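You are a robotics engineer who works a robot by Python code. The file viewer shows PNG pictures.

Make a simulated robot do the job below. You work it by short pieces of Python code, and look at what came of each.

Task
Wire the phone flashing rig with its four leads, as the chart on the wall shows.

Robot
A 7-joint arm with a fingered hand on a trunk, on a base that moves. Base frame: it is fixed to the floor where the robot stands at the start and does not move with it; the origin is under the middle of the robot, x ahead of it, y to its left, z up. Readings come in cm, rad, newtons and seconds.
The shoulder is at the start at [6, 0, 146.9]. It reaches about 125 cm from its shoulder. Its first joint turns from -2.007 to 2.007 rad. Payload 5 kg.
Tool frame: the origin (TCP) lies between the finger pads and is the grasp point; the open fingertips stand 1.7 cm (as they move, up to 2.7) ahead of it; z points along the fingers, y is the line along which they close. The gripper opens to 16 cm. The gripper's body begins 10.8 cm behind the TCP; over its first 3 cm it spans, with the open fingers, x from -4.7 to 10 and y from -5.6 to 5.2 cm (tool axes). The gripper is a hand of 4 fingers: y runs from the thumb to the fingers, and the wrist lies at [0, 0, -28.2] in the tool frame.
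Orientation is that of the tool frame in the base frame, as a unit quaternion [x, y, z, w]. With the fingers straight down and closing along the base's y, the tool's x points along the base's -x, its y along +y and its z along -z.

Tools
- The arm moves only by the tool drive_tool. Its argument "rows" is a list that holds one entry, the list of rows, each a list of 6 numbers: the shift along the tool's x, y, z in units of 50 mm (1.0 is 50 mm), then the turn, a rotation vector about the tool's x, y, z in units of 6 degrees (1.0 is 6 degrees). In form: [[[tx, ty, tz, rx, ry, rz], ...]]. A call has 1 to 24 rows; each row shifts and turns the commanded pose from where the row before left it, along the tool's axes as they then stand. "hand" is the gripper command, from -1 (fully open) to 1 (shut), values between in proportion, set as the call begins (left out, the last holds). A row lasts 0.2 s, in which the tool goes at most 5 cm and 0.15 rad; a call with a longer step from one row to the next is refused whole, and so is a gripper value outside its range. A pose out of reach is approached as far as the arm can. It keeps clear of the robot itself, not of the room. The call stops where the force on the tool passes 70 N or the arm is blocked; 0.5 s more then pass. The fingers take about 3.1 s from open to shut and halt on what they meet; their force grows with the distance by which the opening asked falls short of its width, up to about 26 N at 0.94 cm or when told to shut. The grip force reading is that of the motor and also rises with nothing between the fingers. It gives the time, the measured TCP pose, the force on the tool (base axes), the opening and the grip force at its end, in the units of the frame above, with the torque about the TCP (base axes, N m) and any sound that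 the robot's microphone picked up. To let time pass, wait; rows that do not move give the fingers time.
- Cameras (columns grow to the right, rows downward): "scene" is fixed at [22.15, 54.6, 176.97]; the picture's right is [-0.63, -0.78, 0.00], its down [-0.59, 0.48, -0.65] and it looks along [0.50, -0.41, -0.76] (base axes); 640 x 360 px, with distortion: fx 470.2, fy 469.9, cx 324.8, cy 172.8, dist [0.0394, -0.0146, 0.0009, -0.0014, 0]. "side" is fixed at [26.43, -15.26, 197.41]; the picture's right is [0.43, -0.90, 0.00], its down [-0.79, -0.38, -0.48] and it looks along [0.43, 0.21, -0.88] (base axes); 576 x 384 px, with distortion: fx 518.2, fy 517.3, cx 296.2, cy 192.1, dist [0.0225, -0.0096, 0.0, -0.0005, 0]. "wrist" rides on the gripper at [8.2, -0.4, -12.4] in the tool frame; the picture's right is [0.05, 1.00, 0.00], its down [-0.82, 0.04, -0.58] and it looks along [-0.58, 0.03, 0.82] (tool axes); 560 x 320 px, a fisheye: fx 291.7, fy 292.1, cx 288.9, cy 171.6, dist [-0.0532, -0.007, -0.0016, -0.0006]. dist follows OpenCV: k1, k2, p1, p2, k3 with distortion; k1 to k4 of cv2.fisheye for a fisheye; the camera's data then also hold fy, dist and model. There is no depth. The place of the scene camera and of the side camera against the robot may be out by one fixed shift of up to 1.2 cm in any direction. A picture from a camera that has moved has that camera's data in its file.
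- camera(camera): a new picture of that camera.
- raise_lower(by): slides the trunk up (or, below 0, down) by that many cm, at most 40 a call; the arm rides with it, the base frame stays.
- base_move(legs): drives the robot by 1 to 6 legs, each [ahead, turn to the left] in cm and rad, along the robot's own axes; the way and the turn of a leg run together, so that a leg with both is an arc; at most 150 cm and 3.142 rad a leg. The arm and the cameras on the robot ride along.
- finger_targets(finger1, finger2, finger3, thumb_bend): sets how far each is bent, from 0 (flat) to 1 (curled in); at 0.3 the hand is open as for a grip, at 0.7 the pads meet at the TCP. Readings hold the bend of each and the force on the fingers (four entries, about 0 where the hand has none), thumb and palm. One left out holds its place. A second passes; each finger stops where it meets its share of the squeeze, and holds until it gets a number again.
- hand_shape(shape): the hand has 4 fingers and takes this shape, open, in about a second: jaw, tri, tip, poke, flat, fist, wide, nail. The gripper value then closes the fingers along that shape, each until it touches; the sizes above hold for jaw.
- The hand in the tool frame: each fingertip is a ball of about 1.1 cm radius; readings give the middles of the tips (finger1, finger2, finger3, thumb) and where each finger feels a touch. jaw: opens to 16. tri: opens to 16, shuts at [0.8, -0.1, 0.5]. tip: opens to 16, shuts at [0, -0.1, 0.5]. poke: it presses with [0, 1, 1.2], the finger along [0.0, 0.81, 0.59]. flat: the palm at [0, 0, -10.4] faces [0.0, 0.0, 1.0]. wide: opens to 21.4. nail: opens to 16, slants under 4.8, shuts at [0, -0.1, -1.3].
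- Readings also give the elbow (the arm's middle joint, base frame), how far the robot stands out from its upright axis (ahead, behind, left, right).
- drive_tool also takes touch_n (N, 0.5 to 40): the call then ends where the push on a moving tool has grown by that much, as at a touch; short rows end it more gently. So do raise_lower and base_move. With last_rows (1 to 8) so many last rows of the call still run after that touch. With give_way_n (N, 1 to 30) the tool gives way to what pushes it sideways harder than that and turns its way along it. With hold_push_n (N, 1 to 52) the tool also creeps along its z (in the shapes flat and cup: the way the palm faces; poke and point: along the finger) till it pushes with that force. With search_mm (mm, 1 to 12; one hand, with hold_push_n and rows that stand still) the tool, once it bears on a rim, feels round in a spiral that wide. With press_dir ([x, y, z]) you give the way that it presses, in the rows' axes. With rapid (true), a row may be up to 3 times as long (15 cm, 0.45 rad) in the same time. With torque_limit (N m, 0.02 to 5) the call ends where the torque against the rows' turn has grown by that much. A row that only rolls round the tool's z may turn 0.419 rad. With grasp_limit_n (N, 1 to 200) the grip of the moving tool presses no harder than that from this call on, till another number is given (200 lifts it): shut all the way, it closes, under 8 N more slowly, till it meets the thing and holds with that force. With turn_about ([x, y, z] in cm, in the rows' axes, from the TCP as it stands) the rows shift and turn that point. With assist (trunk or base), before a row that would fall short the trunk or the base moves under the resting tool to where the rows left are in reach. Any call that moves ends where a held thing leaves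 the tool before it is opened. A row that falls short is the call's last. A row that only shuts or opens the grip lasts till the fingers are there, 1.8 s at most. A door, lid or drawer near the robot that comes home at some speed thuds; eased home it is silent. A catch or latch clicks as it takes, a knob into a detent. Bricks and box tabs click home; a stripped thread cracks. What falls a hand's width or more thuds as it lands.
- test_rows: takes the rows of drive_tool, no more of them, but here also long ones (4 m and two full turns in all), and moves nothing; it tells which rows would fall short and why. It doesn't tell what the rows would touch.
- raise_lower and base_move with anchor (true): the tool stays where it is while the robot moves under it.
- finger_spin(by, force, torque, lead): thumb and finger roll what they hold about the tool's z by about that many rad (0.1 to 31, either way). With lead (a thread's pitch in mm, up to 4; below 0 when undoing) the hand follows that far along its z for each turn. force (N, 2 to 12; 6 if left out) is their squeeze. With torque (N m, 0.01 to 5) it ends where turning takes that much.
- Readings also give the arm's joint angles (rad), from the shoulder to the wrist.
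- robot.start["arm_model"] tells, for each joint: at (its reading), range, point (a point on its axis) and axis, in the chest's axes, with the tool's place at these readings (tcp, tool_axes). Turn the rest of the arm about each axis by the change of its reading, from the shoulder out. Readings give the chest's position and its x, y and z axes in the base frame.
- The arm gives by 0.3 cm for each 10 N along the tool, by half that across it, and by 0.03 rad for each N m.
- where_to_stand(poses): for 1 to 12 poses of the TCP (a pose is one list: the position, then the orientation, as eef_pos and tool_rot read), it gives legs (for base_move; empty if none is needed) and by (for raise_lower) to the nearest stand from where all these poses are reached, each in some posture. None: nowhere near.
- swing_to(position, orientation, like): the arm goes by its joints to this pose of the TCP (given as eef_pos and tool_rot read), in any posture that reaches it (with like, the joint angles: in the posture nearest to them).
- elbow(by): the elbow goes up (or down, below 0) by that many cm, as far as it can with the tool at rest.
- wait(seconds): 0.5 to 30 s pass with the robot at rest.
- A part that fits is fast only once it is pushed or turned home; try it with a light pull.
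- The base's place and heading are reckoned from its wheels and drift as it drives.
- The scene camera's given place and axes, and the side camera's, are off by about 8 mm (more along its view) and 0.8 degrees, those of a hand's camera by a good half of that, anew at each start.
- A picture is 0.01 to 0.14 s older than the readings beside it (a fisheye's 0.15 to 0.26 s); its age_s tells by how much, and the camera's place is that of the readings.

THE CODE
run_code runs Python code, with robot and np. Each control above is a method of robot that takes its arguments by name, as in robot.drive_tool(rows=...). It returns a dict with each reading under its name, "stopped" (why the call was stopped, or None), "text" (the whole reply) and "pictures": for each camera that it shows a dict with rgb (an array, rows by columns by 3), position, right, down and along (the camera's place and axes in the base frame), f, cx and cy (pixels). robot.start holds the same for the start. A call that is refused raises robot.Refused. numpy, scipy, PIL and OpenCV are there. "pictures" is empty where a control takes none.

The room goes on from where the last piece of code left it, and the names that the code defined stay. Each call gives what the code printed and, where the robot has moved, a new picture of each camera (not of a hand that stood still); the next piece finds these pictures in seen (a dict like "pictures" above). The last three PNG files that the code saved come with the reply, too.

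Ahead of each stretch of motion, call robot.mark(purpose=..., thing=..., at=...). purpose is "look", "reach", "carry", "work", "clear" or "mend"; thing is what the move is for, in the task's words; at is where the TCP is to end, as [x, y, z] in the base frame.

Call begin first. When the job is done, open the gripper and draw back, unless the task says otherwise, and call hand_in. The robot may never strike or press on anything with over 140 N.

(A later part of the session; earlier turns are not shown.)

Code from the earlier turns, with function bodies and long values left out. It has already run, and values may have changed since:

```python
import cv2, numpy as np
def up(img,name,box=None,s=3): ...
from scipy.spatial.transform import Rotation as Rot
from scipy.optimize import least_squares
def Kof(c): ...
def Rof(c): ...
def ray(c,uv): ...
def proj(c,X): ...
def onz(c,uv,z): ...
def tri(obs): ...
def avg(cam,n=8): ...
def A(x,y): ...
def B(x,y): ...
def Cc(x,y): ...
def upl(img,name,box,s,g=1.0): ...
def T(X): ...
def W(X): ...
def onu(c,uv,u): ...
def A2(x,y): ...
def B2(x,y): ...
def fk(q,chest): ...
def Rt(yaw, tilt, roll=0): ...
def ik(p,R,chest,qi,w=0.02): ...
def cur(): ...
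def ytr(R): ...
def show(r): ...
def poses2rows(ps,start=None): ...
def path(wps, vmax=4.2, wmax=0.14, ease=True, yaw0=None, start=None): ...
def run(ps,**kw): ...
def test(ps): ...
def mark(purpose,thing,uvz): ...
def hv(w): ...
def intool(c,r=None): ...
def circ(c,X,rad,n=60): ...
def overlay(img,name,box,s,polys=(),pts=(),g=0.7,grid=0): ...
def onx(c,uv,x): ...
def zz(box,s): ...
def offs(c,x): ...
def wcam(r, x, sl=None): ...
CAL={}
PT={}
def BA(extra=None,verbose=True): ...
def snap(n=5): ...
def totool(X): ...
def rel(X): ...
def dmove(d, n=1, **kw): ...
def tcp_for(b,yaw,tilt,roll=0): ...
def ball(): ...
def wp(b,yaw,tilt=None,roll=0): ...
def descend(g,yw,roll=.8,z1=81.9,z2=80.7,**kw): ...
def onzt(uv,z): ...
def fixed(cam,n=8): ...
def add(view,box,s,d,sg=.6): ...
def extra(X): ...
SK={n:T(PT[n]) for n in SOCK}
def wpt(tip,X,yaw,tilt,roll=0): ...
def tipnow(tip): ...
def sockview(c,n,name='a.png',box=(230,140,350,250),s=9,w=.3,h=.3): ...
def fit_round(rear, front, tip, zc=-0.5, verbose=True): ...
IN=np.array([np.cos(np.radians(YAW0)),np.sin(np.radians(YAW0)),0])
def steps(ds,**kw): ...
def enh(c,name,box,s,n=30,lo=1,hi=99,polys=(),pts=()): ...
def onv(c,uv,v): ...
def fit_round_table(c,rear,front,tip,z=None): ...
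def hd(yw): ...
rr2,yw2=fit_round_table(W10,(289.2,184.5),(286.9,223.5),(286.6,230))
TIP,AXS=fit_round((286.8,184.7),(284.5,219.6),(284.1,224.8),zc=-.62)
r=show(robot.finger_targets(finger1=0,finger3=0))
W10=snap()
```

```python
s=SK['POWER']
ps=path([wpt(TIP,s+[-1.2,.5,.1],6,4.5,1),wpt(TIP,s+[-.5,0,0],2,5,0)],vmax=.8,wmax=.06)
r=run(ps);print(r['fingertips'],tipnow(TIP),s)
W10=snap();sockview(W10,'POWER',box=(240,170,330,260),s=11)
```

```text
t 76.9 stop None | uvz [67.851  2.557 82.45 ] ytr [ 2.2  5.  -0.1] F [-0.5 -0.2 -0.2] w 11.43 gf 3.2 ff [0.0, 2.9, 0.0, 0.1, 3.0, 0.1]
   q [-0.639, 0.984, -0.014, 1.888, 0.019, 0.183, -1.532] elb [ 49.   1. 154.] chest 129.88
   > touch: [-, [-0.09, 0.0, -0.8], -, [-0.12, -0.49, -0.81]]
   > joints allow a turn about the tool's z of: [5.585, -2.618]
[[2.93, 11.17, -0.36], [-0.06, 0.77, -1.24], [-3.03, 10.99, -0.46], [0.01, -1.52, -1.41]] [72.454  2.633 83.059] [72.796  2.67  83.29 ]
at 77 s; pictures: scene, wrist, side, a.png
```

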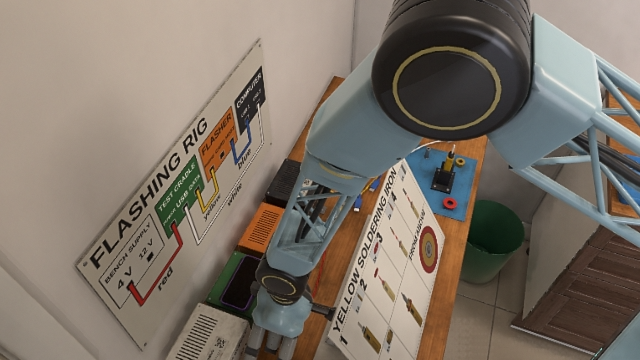

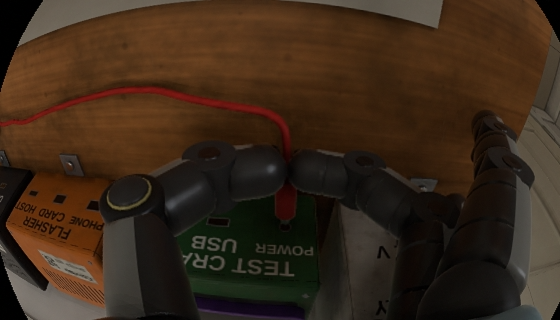

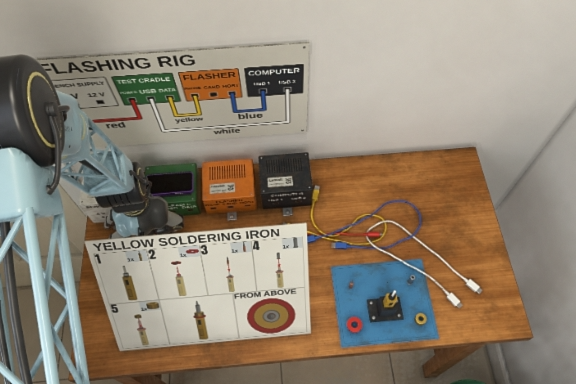

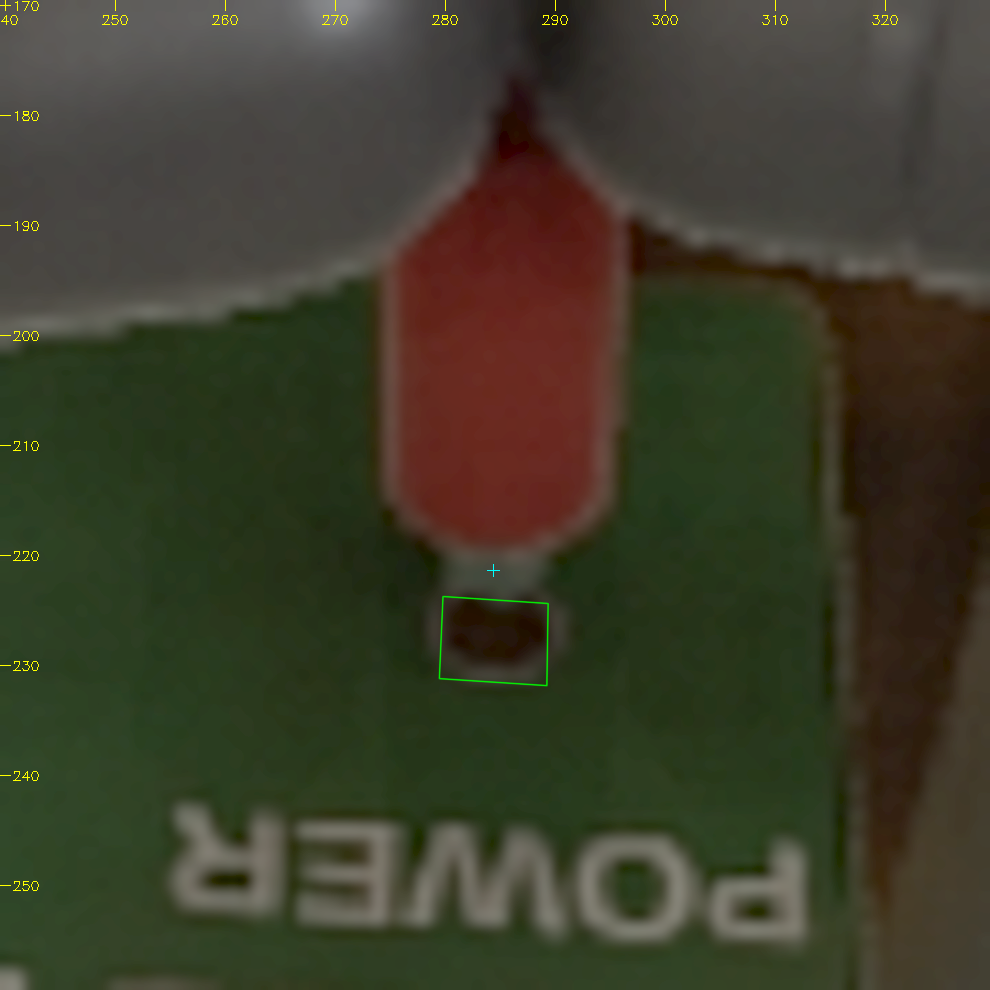

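```python
from scipy.ndimage import map_coordinates
from scipy.optimize import minimize
SZ={'4V':(.31,.31),'12V':(.31,.31),'POWER':(.31,.31),'USB':(.64,.27),'HOST':(.64,.27),'USB1':(.64,.27),'USB2':(.64,.27),'DATA':(.62,.45),'PHONE':(.62,.45),'CARD':(.66,.4)}
def outline(n,k=1.,m=40):
    w,h=SZ[n];t=np.linspace(0,2*np.pi,m,endpoint=False)+.03;c,s=np.cos(t),np.sin(t)
    if w!=h: q=np.maximum(abs(c),abs(s));c,s=c/q,s/q
    return SK[n]+np.c_[-.0102*c*(w+k),c*(w+k),s*(h+k)]
def findsock(c,n):
    g=c['rgb'].astype(float).mean(2);Pi=proj(c,W(outline(n,-.07)));Po=proj(c,W(outline(n,.05)))
    S=lambda P_:map_coordinates(g,[P_[:,1],P_[:,0]],order=1,mode='nearest')
    f=lambda d:-(np.mean(np.log(S(Po+d)+3))-np.mean(np.log(S(Pi+d)+3)))
    G=[(f(np.array([a,b])),a,b) for a in np.arange(-6,6.1,.5) for b in np.arange(-6,6.1,.5)];_,a,b=min(G)
    s=minimize(f,[a,b],method='Nelder-Mead',options={'initial_simplex':np.array([[a,b],[a+.3,b],[a,b+.3]])})
    return proj(c,W(SK[n]))+s.x,-s.fun
def relocate(c,obs,verbose=True):
    # obs: name -> pixel; returns the shift (table frame) and turn of the true camera against its reading
    def cam(x):
        d=dict(c);d['position']=c['position']+W(x[:3]);Rr=Rot.from_rotvec(np.radians(x[3:])).as_matrix()
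        for k in('right','down','along'): d[k]=Rr@c[k]
        return d
    X=np.array([PT[n] for n in obs]);uv=np.array(list(obs.values()))
    s=least_squares(lambda x:np.r_[((proj(cam(x),X)-uv)/.4).ravel(),x[:3]/.15,x[3:]/.25],np.zeros(6))
    if verbose: print('shift',s.x,'res',(proj(cam(s.x),X)-uv).round(1).tolist())
    return s.x[:3],cam(s.x)
W10=snap(12)
obs={}
for n in ['USB','PHONE','CARD','HOST']:
    uv,sc=findsock(W10,n);print(n,uv,round(sc,2),uv-proj(W10,PT[n]));obs[n]=uv
overlay(W10['rgb'],'a.png',(0,140,340,260),4,[proj(W10,W(outline(n,0)))+obs[n]-proj(W10,PT[n]) for n in obs],[proj(W10,PT[n]) for n in('tabO','tabK')],g=.55,grid=10)
obs['POWER']=np.array((284.6,226.7))
sh,c2=relocate(W10,obs)
print('tip true',tipnow(TIP)+sh,'socket by ray',T(onu(c2,obs['POWER'],SK['POWER'][0])))
```

```text
USB [217.704 221.316] 1.1 [-0.336 -1.394]
PHONE [ 94.42  204.984] 0.65 [ 0.326 -1.42 ]
CARD [ 59.207 198.609] 0.73 [-0.062 -1.217]
HOST [ 32.985 192.745] 0.61 [ 0.511 -1.307]
shift [ 0.04   0.035  0.041 -0.093 -0.115  0.005] res [[0.3, 0.1], [-0.2, 0.1], [0.3, -0.1], [-0.3, 0.0], [-0.2, -0.1]]
tip true [72.494  2.668 83.1  ] socket by ray [72.796  2.683 83.299]
at 77 s; pictures: a.png
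```

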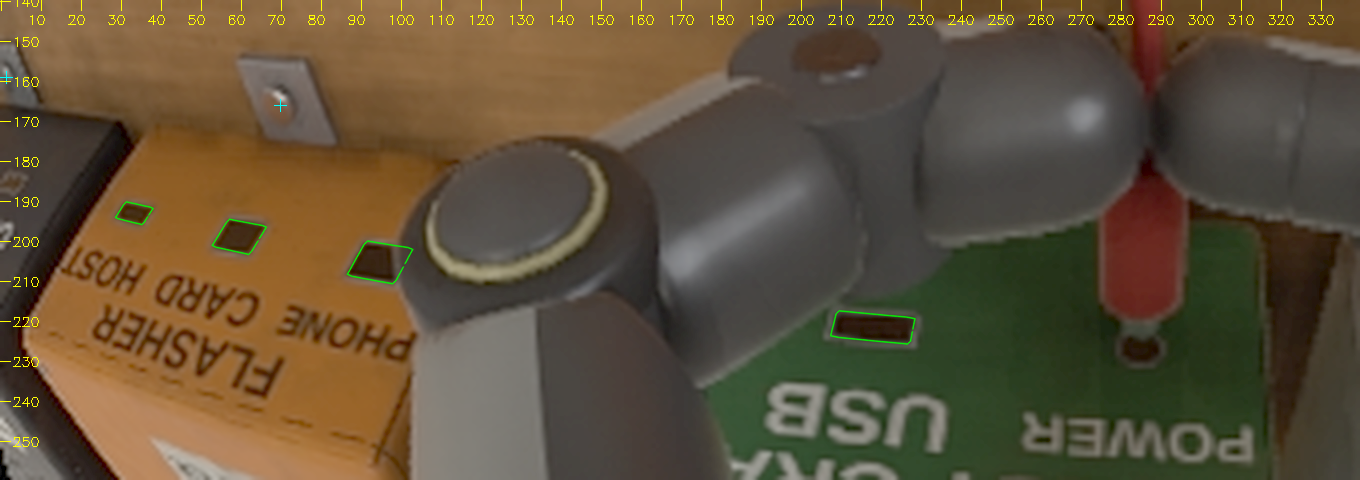

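```python
mark('work','red plug into POWER',T(cur()[0])+1.3*IN)
r=steps([(.0,0.01,.2),(.03,0,.13)]+[(.1,0,-.05)]*3+[.1*IN]*4,touch_n=6);print(r['fingertips'],tipnow(TIP))
W10=snap();sockview(W10,'POWER',box=(240,160,330,250),s=11)
```

```text
t 79.4 stop None | uvz [68.583  2.577 82.55 ] ytr [ 1.8  4.8 -0.2] F [-3.1  0.2 -0.7] w 11.39 gf 4.2 ff [0.0, 4.8, 0.1, 0.0, 4.3, 0.0]
   q [-0.639, 0.986, -0.016, 1.869, 0.019, 0.201, -1.525] elb [ 49.   2. 154.] chest 129.88
   > touch: [-, [-0.43, -0.05, -0.39], -, [-0.17, -0.51, -0.59]]
   > joints allow a turn about the tool's z of: [5.585, -2.443]
[[2.93, 11.17, -0.36], [-0.06, 0.77, -1.24], [-3.03, 10.99, -0.46], [0.02, -1.37, -1.45]] [73.188  2.625 83.148]
at 79 s; pictures: scene, wrist, side, a.png
```

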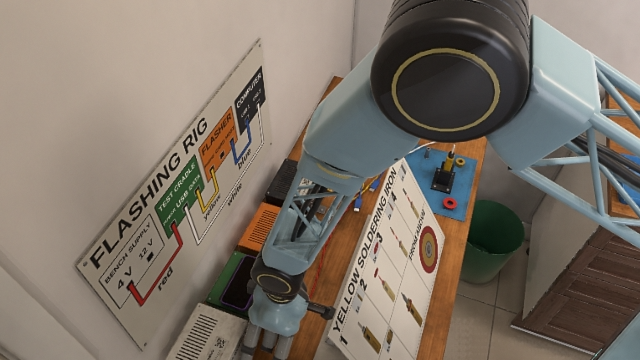

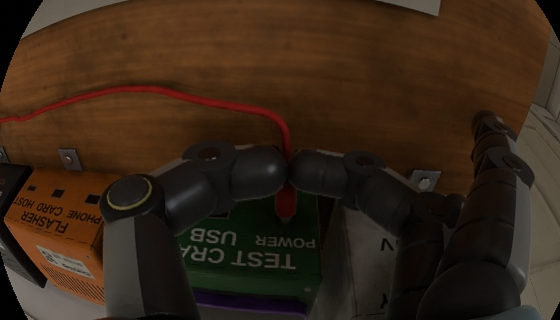

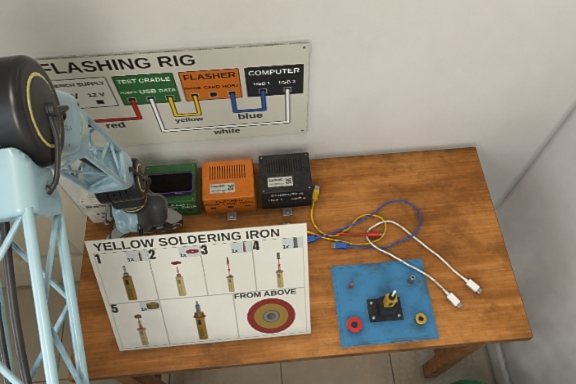

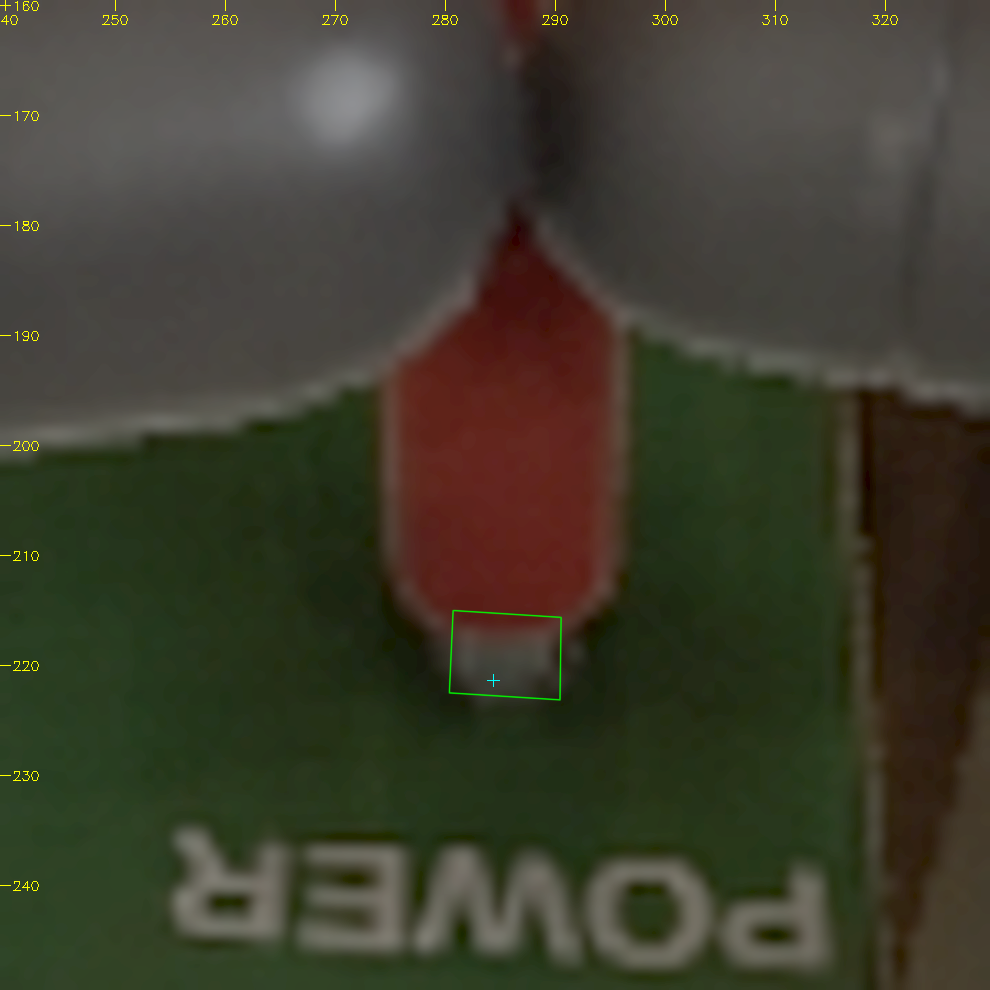

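```python
def push(dist,n,dyaw=0,dtilt=0,dz=0,dv=0,pivot=np.array([-.6,-.2,-.6]),**kw):
    p,R=cur();y=ytr(R);c0=p+R@pivot;ps=[]
    for i in range(1,n+1):
        f=i/n;R2=Rt(y[0]+dyaw*f,y[1]+dtilt*f,y[2]);ps.append((c0+W(IN*dist*f+np.array([0,dv*f,dz*f]))-R2@pivot,R2))
    return run(ps,**kw)
r=push(1.0,8,dyaw=3,touch_n=14);print(r['fingertips'],tipnow(TIP))
W10=snap();sockview(W10,'POWER',box=(240,160,330,250),s=11)
```

```text
t 81.5 stop None | uvz [69.165  2.501 82.5  ] ytr [ 4.8  4.6 -0.2] F [-9.8 -0.1 -0.7] w 12.22 gf 7.4 ff [0.0, 3.7, 0.1, 0.0, 10.5, 0.0]
   q [-0.621, 0.995, 0.0, 1.847, -0.009, 0.218, -1.559] elb [ 49.   1. 153.] chest 129.88
   > touch: [-, [-0.45, 0.0, -0.45], -, [-0.6, -0.59, -0.27]]
   > joints allow a turn about the tool's z of: [5.585, -2.443]
   > heard: snap
[[3.0, 11.91, -1.07], [-0.06, 0.77, -1.24], [-2.97, 11.85, -1.0], [0.0, -1.5, -1.43]] [73.764  2.787 83.082]
at 82 s; pictures: scene, wrist, side, a.png
```

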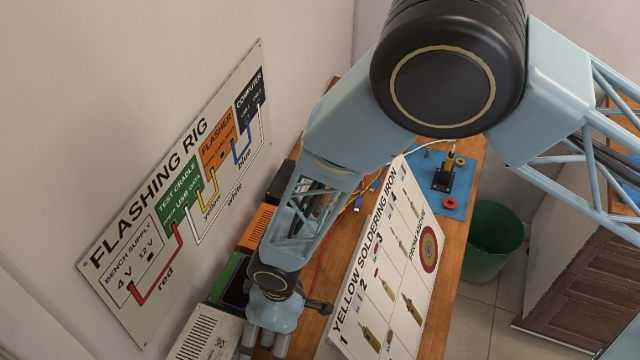

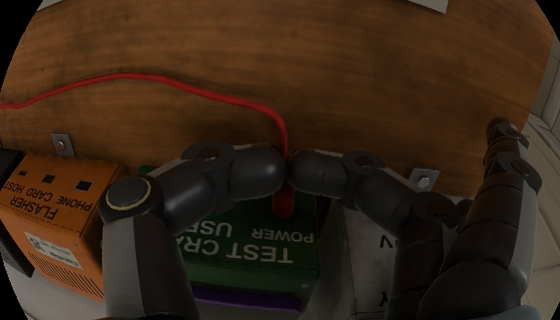

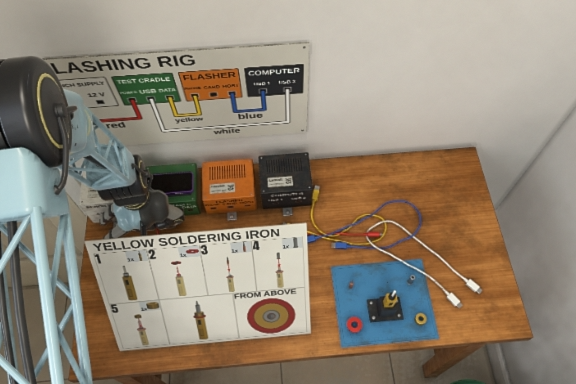

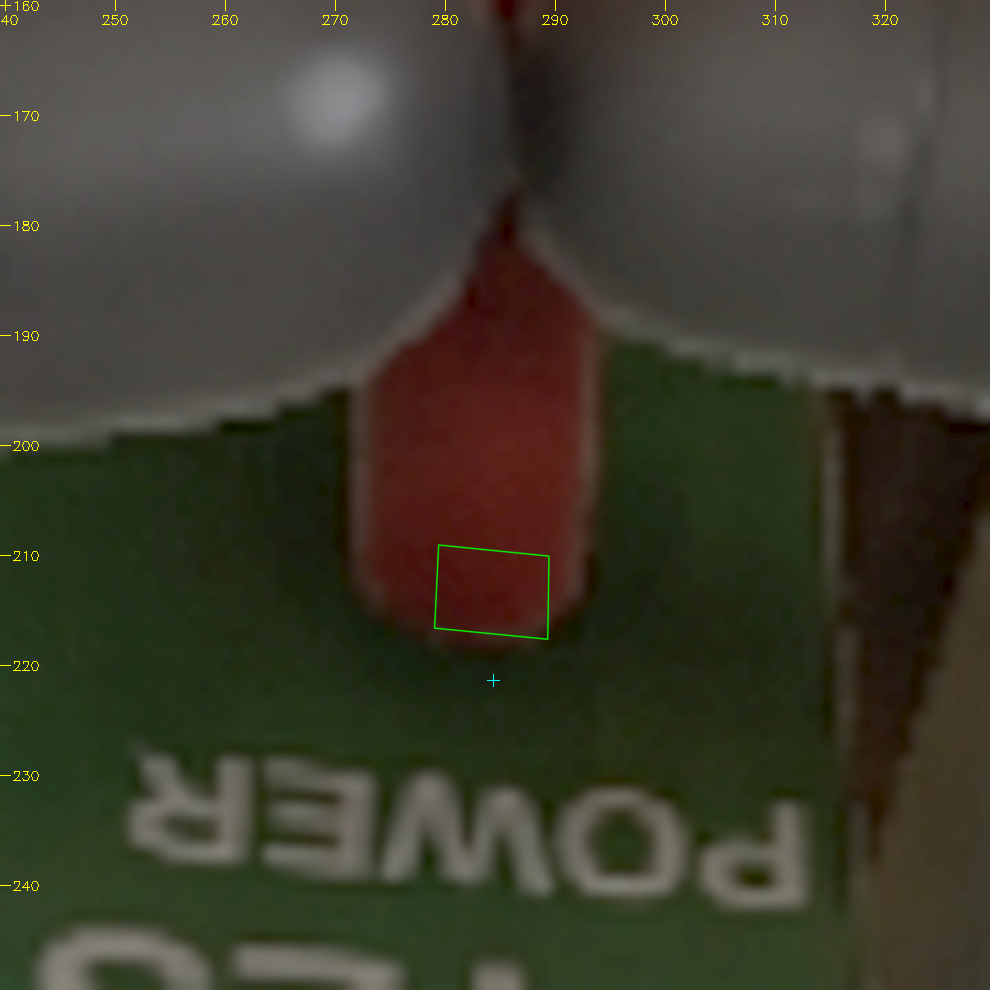

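```python
r=push(-.65,4);print(r['fingertips'],tipnow(TIP))
W10=snap();sockview(W10,'POWER',box=(240,160,330,250),s=11)
S1=fixed('side',16);C1=fixed('scene',8)
overlay(S1['rgb'],'b.png',(290,175,490,315),7,g=.85,grid=10)
overlay(C1['rgb'],'c.png',(320,110,470,240),7,g=.9,grid=10)
```

```text
t 82.8 stop None | uvz [69.061  2.62  82.72 ] ytr [ 5.1  4.8 -0.1] F [ 1.7  0.1 -0.3] w 12.69 gf 2.5 ff [0.0, 2.9, 0.0, 0.1, 2.9, 0.1]
   q [-0.623, 0.99, 0.0, 1.855, -0.01, 0.211, -1.557] elb [ 49.   1. 153.] chest 129.88
   > touch: [-, [-0.51, 0.09, -0.33], -, [-0.31, -0.58, -0.5]]
   > joints allow a turn about the tool's z of: [5.585, -2.443]
[[3.04, 12.31, -1.41], [-0.02, 0.71, -1.24], [-2.98, 12.28, -1.3], [0.0, -1.5, -1.43]] [73.657  2.926 83.314]
at 83 s; pictures: scene, wrist, side, a.png, b.png, c.png
```

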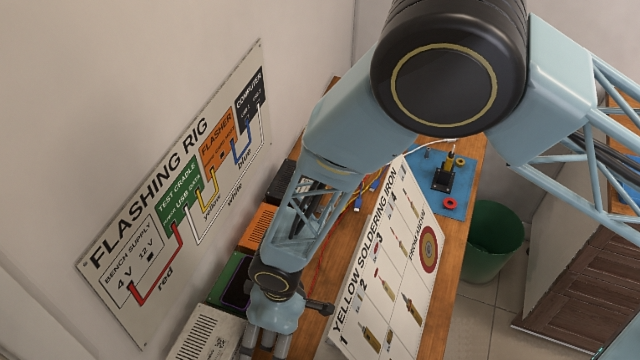

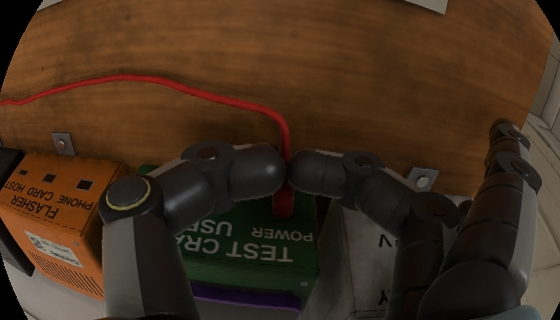

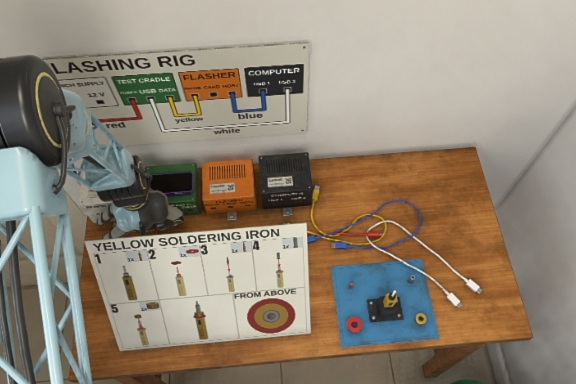

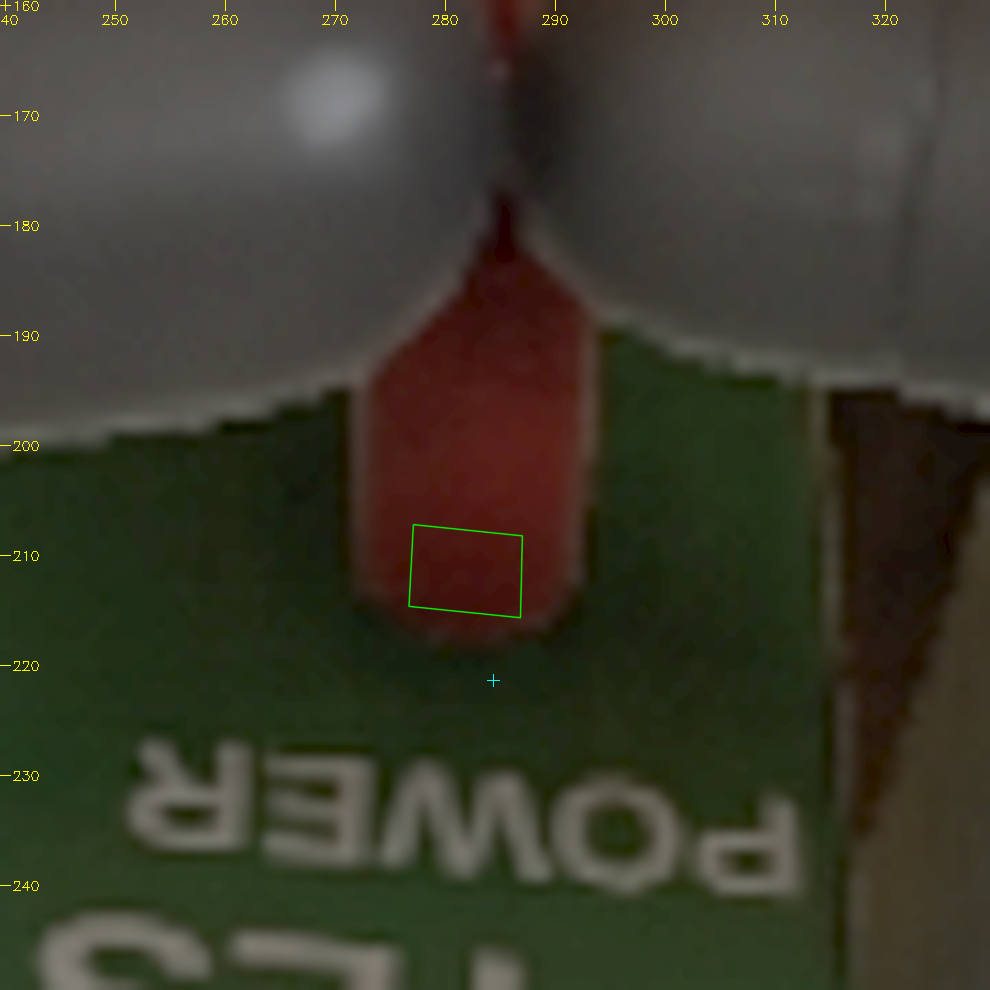

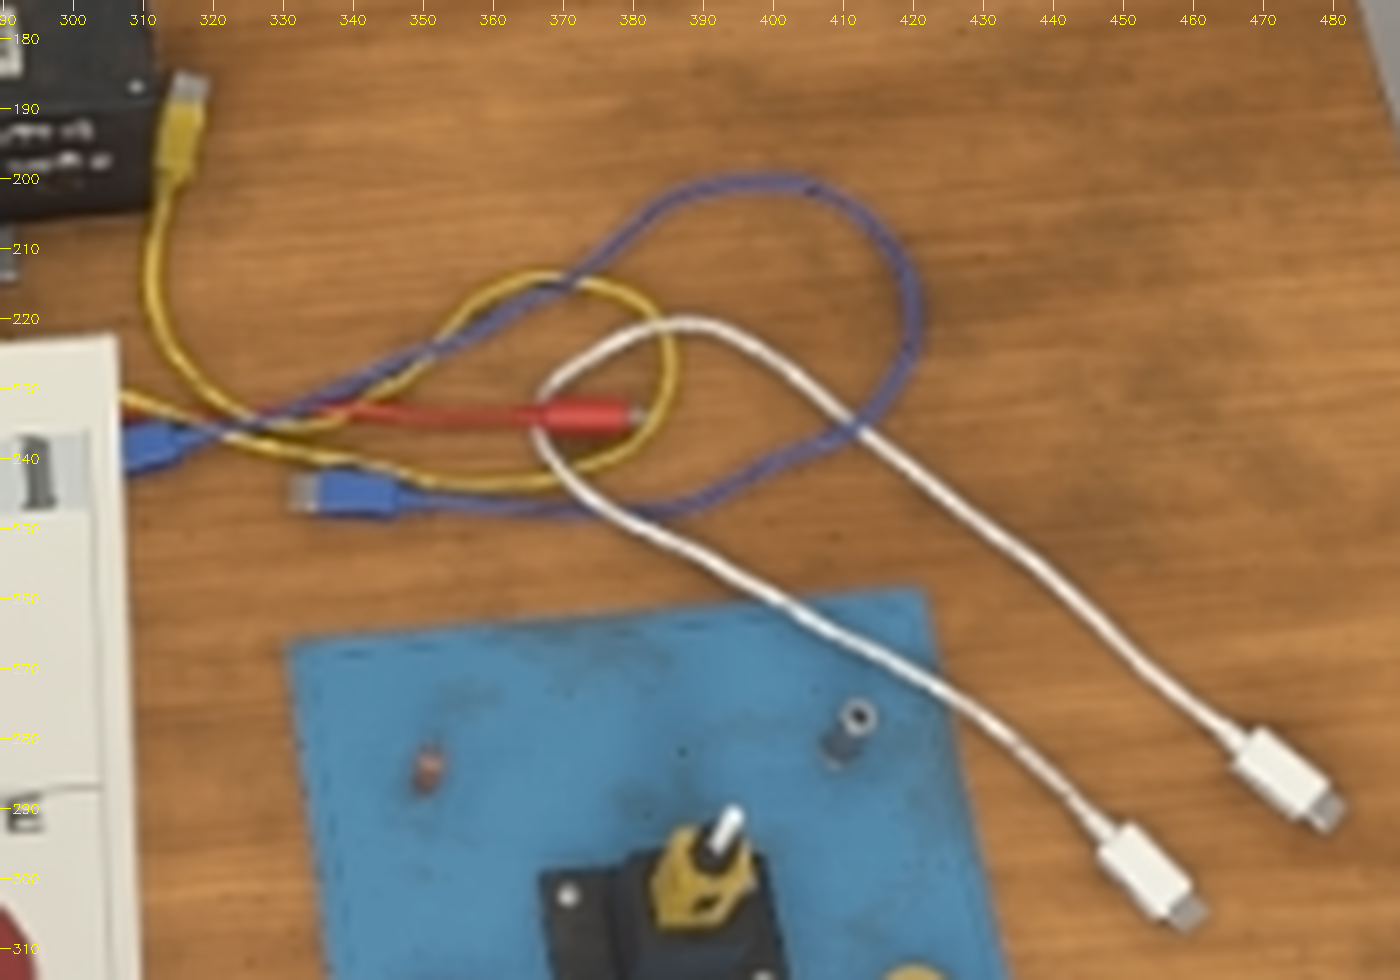

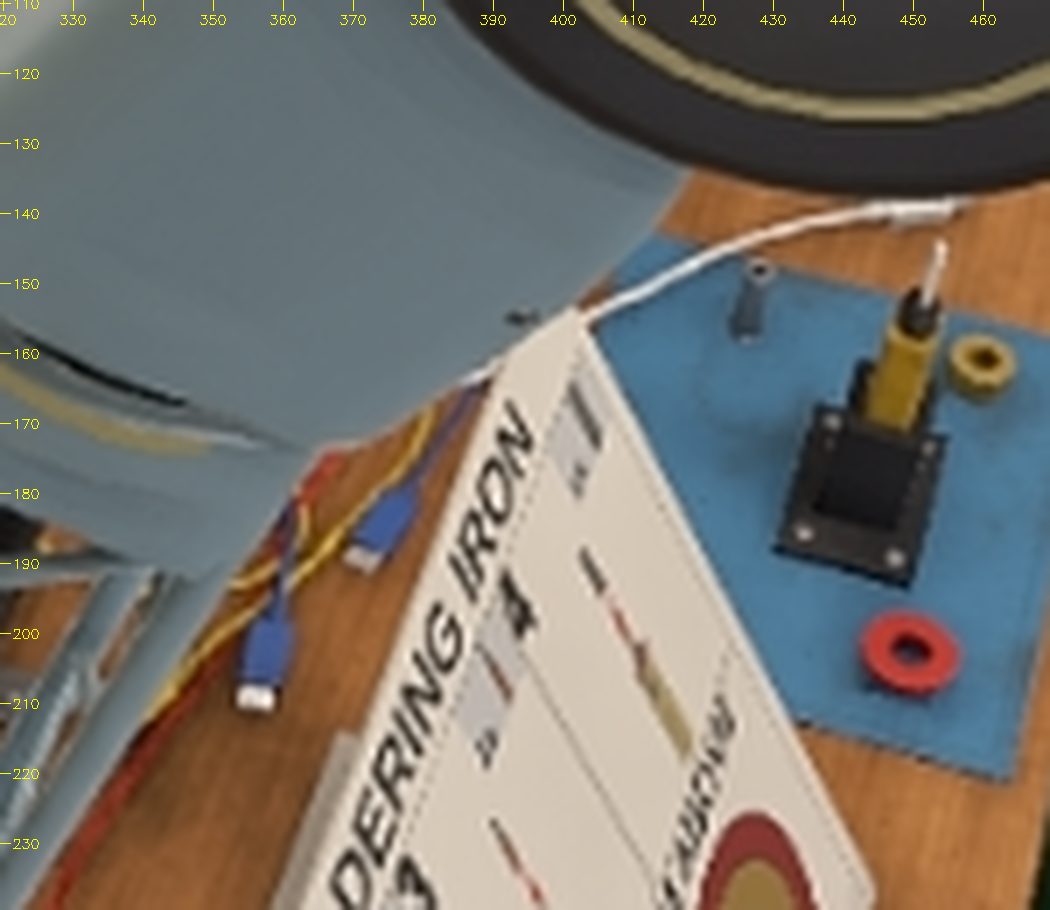

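```python
cS=CAL['cams']['S'];cC=CAL['cams']['C']
fS=zz((290,175),7);fC=zz((320,110),7)
for k,a,b in [('blue2',(398,497),(295,492)),('yel1',(175,180),(190,75)),('red2',(540,414),(645,416)),('wh1',(1112,843),(1193,918)),('wh2',(1243,745),(1332,820))]:
    A_=T(onz(cS,fS(*a),80.6));B_=T(onz(cS,fS(*b),80.6));print(k,A_[:2],B_[:2],np.degrees(np.arctan2(*(B_-A_)[1::-1])).round(0))
A_=T(onz(cC,fC(270,622),80.6));B_=T(onz(cC,fC(256,706),80.6));print('blue1',A_,B_,np.degrees(np.arctan2(*(B_-A_)[1::-1])))
f9=zz((220,110),4.5)
A_=T(onz(cC,f9(562,442),80.6));B_=T(onz(cC,f9(516,488),80.6));print('yel2',A_,B_,np.degrees(np.arctan2(*(B_-A_)[1::-1])))
for hz in(130,145):
  for yaw in(60,70,80,90,105):
    best=[]
    for qi in ([.3,1.3,.5,1.5,-.8,.6,-2.6],[.5,1.5,1.0,1.5,-1.4,1,-2.8],[-.3,1.3,-.6,1.5,-2.5,-.8,-.5],[.3,1.3,.6,1.5,2.5,-.8,.5]):
        q,e=ik(W((65,-36,80)),Rt(yaw,0,3),np.array([0,0,hz]),np.array(qi));best.append((round(e,2),q.round(2).tolist(),T(fk(q,np.array([0,0,hz]))[2][3]).round(0).tolist()))
    print(hz,yaw);[print('   ',b) for b in best if b[0]<.1]
```

```text
blue2 [ 61.499 -43.246] [ 61.963 -39.702] 83.0
yel1 [ 74.463 -36.723] [ 78.775 -37.696] -13.0
red2 [ 64.233 -48.615] [ 63.872 -52.28 ] -96.0
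wh1 [ 47.438 -65.229] [ 44.753 -67.312] -142.0
wh2 [ 50.427 -70.34 ] [ 47.656 -72.661] -140.0
blue1 [ 64.293 -36.008  80.6  ] [ 63.566 -32.225  80.6  ] 100.87030736185929
yel2 [ 66.563 -31.917  80.6  ] [ 67.883 -28.038  80.6  ] 71.20665093477375
130 60
    (np.float64(0.0), [0.3, 1.18, 0.46, 1.6, -0.81, 0.62, -2.54], [39.0, -37.0, 145.0])
    (np.float64(0.0), [0.59, 1.43, 0.94, 1.6, -1.36, 0.97, -2.27], [30.0, -46.0, 135.0])
    (np.float64(0.0), [-0.35, 1.18, -0.45, 1.6, -2.35, -0.61, -0.56], [52.0, -14.0, 146.0])
    (np.float64(0.0), [0.29, 1.18, 0.45, 1.6, 2.35, -0.61, 0.59], [39.0, -37.0, 145.0])
130 70
    (np.float64(0.0), [0.31, 1.19, 0.49, 1.6, -0.86, 0.64, -2.67], [38.0, -37.0, 145.0])
    (np.float64(0.0), [0.6, 1.43, 0.95, 1.6, -1.38, 0.99, -2.44], [30.0, -47.0, 134.0])
    (np.float64(0.0), [-0.33, 1.17, -0.41, 1.6, -2.42, -0.59, -0.68], [51.0, -14.0, 146.0])
    (np.float64(0.0), [0.31, 1.19, 0.48, 1.6, 2.3, -0.63, 0.46], [38.0, -37.0, 145.0])
130 80
    (np.float64(0.0), [0.33, 1.2, 0.51, 1.6, -0.91, 0.65, -2.81], [38.0, -38.0, 145.0])
    (np.float64(0.0), [0.6, 1.44, 0.96, 1.6, -1.4, 1.0, -2.6], [30.0, -47.0, 134.0])
    (np.float64(0.0), [-0.31, 1.16, -0.38, 1.6, -2.48, -0.56, -0.81], [51.0, -15.0, 146.0])
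    (np.float64(0.0), [0.32, 1.2, 0.51, 1.6, 2.24, -0.65, 0.33], [38.0, -38.0, 145.0])
130 90
    (np.float64(0.0), [0.34, 1.21, 0.53, 1.61, -0.95, 0.67, -2.95], [38.0, -38.0, 144.0])
    (np.float64(0.0), [0.6, 1.44, 0.96, 1.61, -1.41, 1.01, -2.76], [30.0, -47.0, 134.0])
    (np.float64(0.0), [-0.28, 1.15, -0.34, 1.61, -2.56, -0.54, -0.93], [51.0, -16.0, 147.0])
    (np.float64(0.0), [0.34, 1.21, 0.53, 1.61, 2.19, -0.67, 0.19], [38.0, -38.0, 144.0])
130 105
    (np.float64(0.0), [0.61, 1.47, 1.0, 1.61, -1.47, 1.05, -3.0], [29.0, -47.0, 133.0])
    (np.float64(0.0), [0.61, 1.47, 1.0, 1.61, -1.47, 1.05, -3.0], [29.0, -47.0, 133.0])
    (np.float64(0.0), [-0.25, 1.13, -0.28, 1.61, -2.67, -0.5, -1.1], [50.0, -18.0, 147.0])
    (np.float64(0.0), [0.36, 1.22, 0.57, 1.61, 2.13, -0.69, -0.02], [37.0, -39.0, 144.0])
145 60
    (np.float64(0.0), [0.24, 1.44, 0.38, 1.4, -0.85, 0.53, -2.53], [42.0, -37.0, 148.0])
    (np.float64(0.0), [0.53, 1.65, 0.86, 1.4, -1.48, 0.89, -2.3], [32.0, -45.0, 138.0])
    (np.float64(0.0), [-0.28, 1.43, -0.36, 1.4, -2.32, -0.52, -0.55], [53.0, -17.0, 148.0])
    (np.float64(0.0), [0.22, 1.43, 0.36, 1.4, 2.32, -0.52, 0.59], [43.0, -36.0, 148.0])
145 70
    (np.float64(0.0), [0.25, 1.44, 0.41, 1.4, -0.91, 0.55, -2.67], [42.0, -37.0, 147.0])
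    (np.float64(0.0), [0.53, 1.65, 0.86, 1.4, -1.49, 0.9, -2.46], [32.0, -45.0, 138.0])
    (np.float64(0.0), [-0.27, 1.43, -0.33, 1.4, -2.39, -0.5, -0.68], [53.0, -18.0, 148.0])
    (np.float64(0.0), [0.24, 1.44, 0.39, 1.4, 2.26, -0.54, 0.46], [42.0, -37.0, 148.0])
145 80
    (np.float64(0.0), [0.26, 1.45, 0.43, 1.41, -0.96, 0.56, -2.81], [42.0, -37.0, 147.0])
    (np.float64(0.0), [0.53, 1.65, 0.86, 1.41, -1.5, 0.9, -2.63], [32.0, -45.0, 138.0])
    (np.float64(0.0), [-0.25, 1.42, -0.3, 1.41, -2.46, -0.47, -0.8], [53.0, -18.0, 149.0])
    (np.float64(0.0), [0.25, 1.45, 0.42, 1.41, 2.2, -0.55, 0.33], [42.0, -37.0, 147.0])
145 90
    (np.float64(0.0), [0.27, 1.45, 0.44, 1.41, -1.01, 0.57, -2.95], [41.0, -38.0, 147.0])
    (np.float64(0.0), [0.52, 1.65, 0.86, 1.41, -1.51, 0.91, -2.79], [32.0, -45.0, 138.0])
    (np.float64(0.0), [-0.23, 1.41, -0.27, 1.41, -2.54, -0.45, -0.91], [52.0, -19.0, 149.0])
    (np.float64(0.0), [0.26, 1.45, 0.44, 1.41, 2.15, -0.57, 0.19], [41.0, -38.0, 147.0])
145 105
    (np.float64(0.0), [-0.2, 1.4, -0.22, 1.42, -2.67, -0.41, -1.08], [52.0, -20.0, 149.0])
    (np.float64(0.0), [0.28, 1.46, 0.46, 1.42, 2.08, -0.59, -0.02], [41.0, -38.0, 147.0])
at 83 s; pictures: none, as the robot has not moved
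```

```python
def seg(a,b,ra,rb,n=5): return [(np.array(a)+(np.array(b)-np.array(a))*t,ra+(rb-ra)*t) for t in np.linspace(0,1,n)]
def handsph(op=1.0):
    H={}
    H['f2']=seg((0,1+op,-1.2),(0,3.6+op,-2.05),.9,1.1,3)+seg((0,3.6+op,-2.05),(0,5.9+op*.6,-5.1),1.1,1.25,4)+seg((0,6.2,-5.1),(0,4.3,-10.7),1.25,1.3)
    H['th']=seg((0,-1.4-op,-1.4),(0,-3.7-op,-2.05),1.17,1.3,3)+seg((0,-3.7-op,-2.05),(0,-6.3-op*.6,-5),1.3,1.5,4)+seg((0,-6.8,-5),(0,-3.5,-10.5),1.5,1.7)
    for nm,x in(('f1',3),('f3',-3)): H[nm]=seg((x,12.45,-1.5),(x,4.3,-10.7),.95,1.3,10)
    H['palm']=[(np.array([x,y,z]),2.4) for x in(-2.6,0,2.6) for y in(-3,0,2.8) for z in(-12.8,-15)]+[(np.array([-5.6,y,-13.5]),1.6) for y in(0,2)]
    H['cam']=[(np.array([8.3,-.4,-13]),2.3),(np.array([6,-.4,-13]),1.3)]
    H['wrist']=seg((0,0,-18),(0,0,-24),3.3,4.2,3)+[(np.array([0,0,-28.2]),5.)]
    return H
def dbox(P_,lo,hi): return np.linalg.norm(np.maximum(0,np.maximum(np.array(lo)-P_,P_-np.array(hi))),axis=1)
def dseg(P_,a,b):
    a=np.array(a,float);d=np.array(b)-a;t=np.clip((P_-a)@d/(d@d),0,1);return np.linalg.norm(P_-a-np.outer(t,d),axis=1)
def dquad(P_,v0,v1,polys):
    Q=np.c_[P_[:,0],np.zeros(len(P_)),P_[:,2]];d=np.min([dseg(Q,(a[0],0,a[1]),(b[0],0,b[1])) for a,b in polys],0)
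    return np.hypot(d,np.maximum(0,np.maximum(v0-P_[:,1],P_[:,1]-v1)))
OBST={'white box':lambda P_:dbox(P_,(72.68,6.2,80),(84,18.8,90.5)),'green box':lambda P_:dbox(P_,(72.82,-7.8,80),(84,4.7,87.7)),'phone':lambda P_:dbox(P_,(75,-7.3,80),(81.5,4.3,88.8)),
'orange box':lambda P_:dbox(P_,(72.97,-21.8,80),(84,-9.3,87.75)),'black box':lambda P_:dbox(P_,(73.13,-35.9,80),(84.2,-23.3,88.7)),'wall':lambda P_:87.2-P_[:,0],
'sign':lambda P_:dquad(P_,-32.5,9.8,[((41.5,80.3),(56.3,106.9))])-.3,
'rib1':lambda P_:dquad(P_,1,1.5,[((59.2,80.3),(53,100.8))]+[((u_,80.3),(u_,80.3+min((59.2-u_)/.3,(u_-41.5)*1.8))) for u_ in np.arange(44,59,1.)]),
'rib2':lambda P_:dquad(P_,-23.9,-23.4,[((59.5,80.3),(53.3,100.8))]+[((u_,80.3),(u_,80.3+min((59.5-u_)/.3,(u_-41.5)*1.8))) for u_ in np.arange(44,59,1.)]),
'copper':lambda P_:dseg(P_,(51.2,-42.7,80),(50.8,-42.5,85))-.5,'sleeve':lambda P_:dseg(P_,(51.35,-56.83,80),(51.35,-56.83,83.5))-.8,
'iron':lambda P_:np.minimum(dseg(P_,(45.3,-49.9,80),(45.3,-49.9,94))-1.5,dbox(P_,(42.7,-52.4,80),(47.9,-47.4,84))),'nut':lambda P_:dseg(P_,(42.4,-57.5,80),(42.4,-57.5,80.6))-1.4}
def clear(ps,op=1.0,thr=1.5):
    H=handsph(op);worst={}
    for i,(p,R) in enumerate(ps):
        for h,L in H.items():
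            P_=T(p+np.array([l[0] for l in L])@R.T);rad=np.array([l[1] for l in L])
            for o,f in OBST.items():
                d=(f(P_)-rad).min()
                if d<thr and d<worst.get((h,o),(9,))[0]: worst[(h,o)]=(round(float(d),1),i)
    print('clearances',worst)
gB=np.array([64.5,-37.0])
ps=path([wp((68.3,2.6,88),5,2,0),wp((68.7,-8,91.5),8,0,2),wp((68.7,-24,92),30,0,3),wp((66,-35.5,88.5),72,0,3),wp((gB[0],gB[1],85),85,0,3)],vmax=3.6)
clear(ps);test(ps)
```

```text
clearances {('f3', 'white box'): (1.0, 0), ('f1', 'rib2'): (0.1, 11), ('f3', 'rib2'): (1.0, 12), ('th', 'black box'): (0.9, 16)}
17 rows
every row is in reach
fingertips at the last pose, as now bent (base frame): [[64.3, -7.2, 85.8], [73.4, 0.5, 85.0], [61.7, -1.8, 85.7], [75.4, 1.4, 85.1]]
at 83 s; pictures: scene, wrist, side
```

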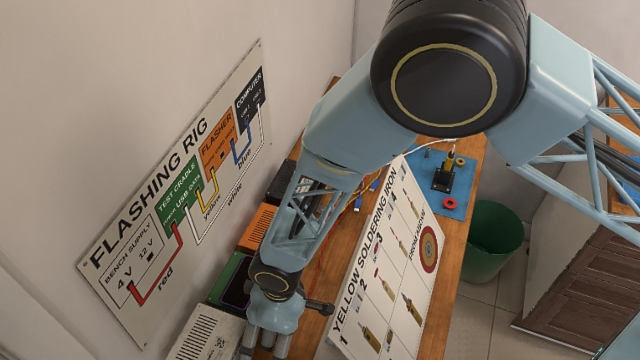

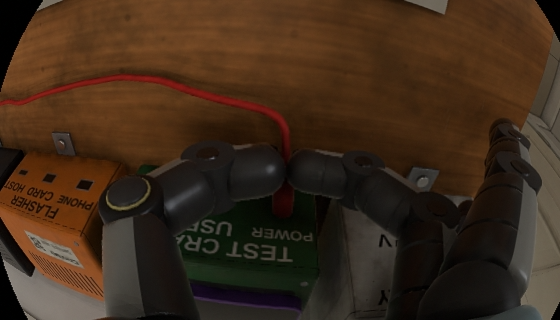

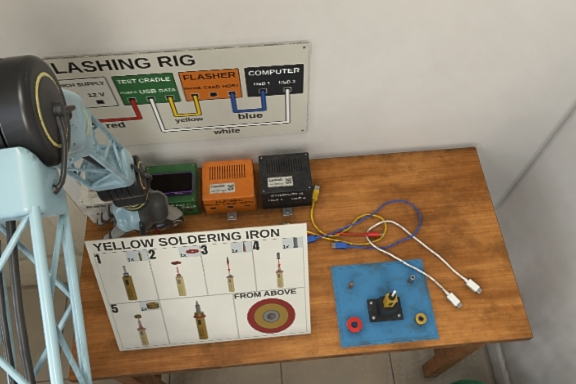

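```python
wps=[wp((68.5,2.6,88),5,2,0),wp((69.3,-8,92),6,0,2),wp((69.5,-27,92.5),18,0,3),wp((67.5,-36.5,90),55,0,3),wp((gB[0],gB[1],85.5),85,0,3)]
clear(path(wps,vmax=3.6))
mark('clear','red plug in POWER',(68.5,2.6,87))
r=show(robot.drive_tool(rows=[[[0]*6]],hand=hv(2.2)));print(r['fingertips'])
```

```text
clearances {('f3', 'white box'): (0.9, 0), ('th', 'black box'): (0.9, 19)}
t 84.3 stop None | uvz [68.872  2.615 82.77 ] ytr [ 5.1  4.8 -0.1] F [ 0.8 -0.7  0.6] w 2.15 gf 0.1 ff [0.0, 0.1, 0.1, 0.0, 0.0, 0.1]
   q [-0.623, 0.99, 0.0, 1.857, -0.01, 0.209, -1.557] elb [ 49.   1. 153.] chest 129.88
   > mean force: [0.0, 0.37, 0.06]
   > joints allow a turn about the tool's z of: [5.585, -2.443]
[[3.03, 12.32, -1.28], [0.04, 2.06, -1.18], [-3.03, 11.94, -0.84], [-0.02, -2.4, -1.39]]
at 84 s; pictures: scene, wrist, side
```

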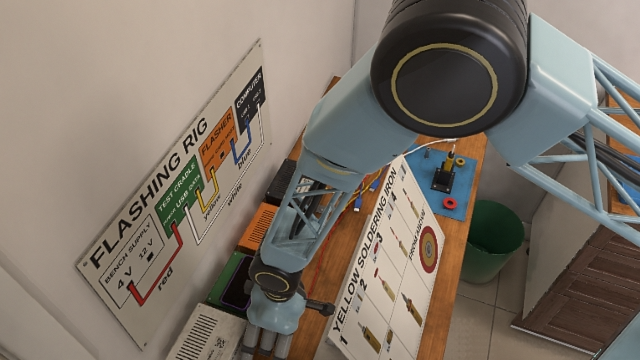

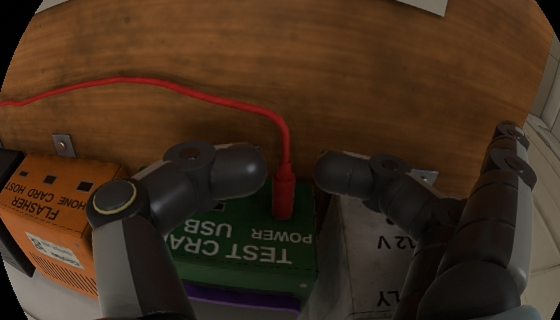

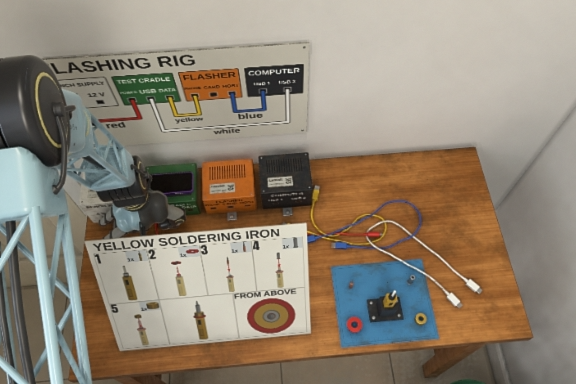

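```python
wps=[wp((68.5,2.6,88),5,2,0),wp((69.3,-8,92),6,0,2),wp((69.5,-27,92.5),18,0,3),wp((67.0,-36.5,90),55,0,3),wp((gB[0]-.4,gB[1],85.5),85,0,3)]
ps=path(wps,vmax=3.6);clear(ps)
mark('reach','blue lead, first plug',(gB[0],gB[1],80))
r=run(ps);print(r['fingertips'],ball())
W11=snap(8);overlay(W11['rgb'],'a.png',(130,0,450,280),4,g=.6,grid=10)
```

```text
clearances {('f3', 'white box'): (1.0, 0), ('th', 'black box'): (1.2, 19)}
t 88.7 stop None | uvz [ 63.964 -37.038  84.19 ] ytr [85.2 -0.1  2.9] F [-0.3 -0.3  0. ] w 2.18 gf 0.0 ff [0.1, 0.0, 0.0, 0.0, 0.1, 0.0]
   q [0.333, 1.107, 0.492, 1.658, -0.826, 0.654, -2.957] elb [ 37. -37. 148.] chest 129.72
   > joints allow a turn about the tool's z of: [6.283, -0.175]
[[3.03, 12.32, -1.28], [-0.01, 2.21, -1.15], [-3.05, 11.88, -1.02], [-0.02, -2.4, -1.39]] [ 64.129 -37.05   85.483]
at 89 s; pictures: scene, wrist, side, a.png
```

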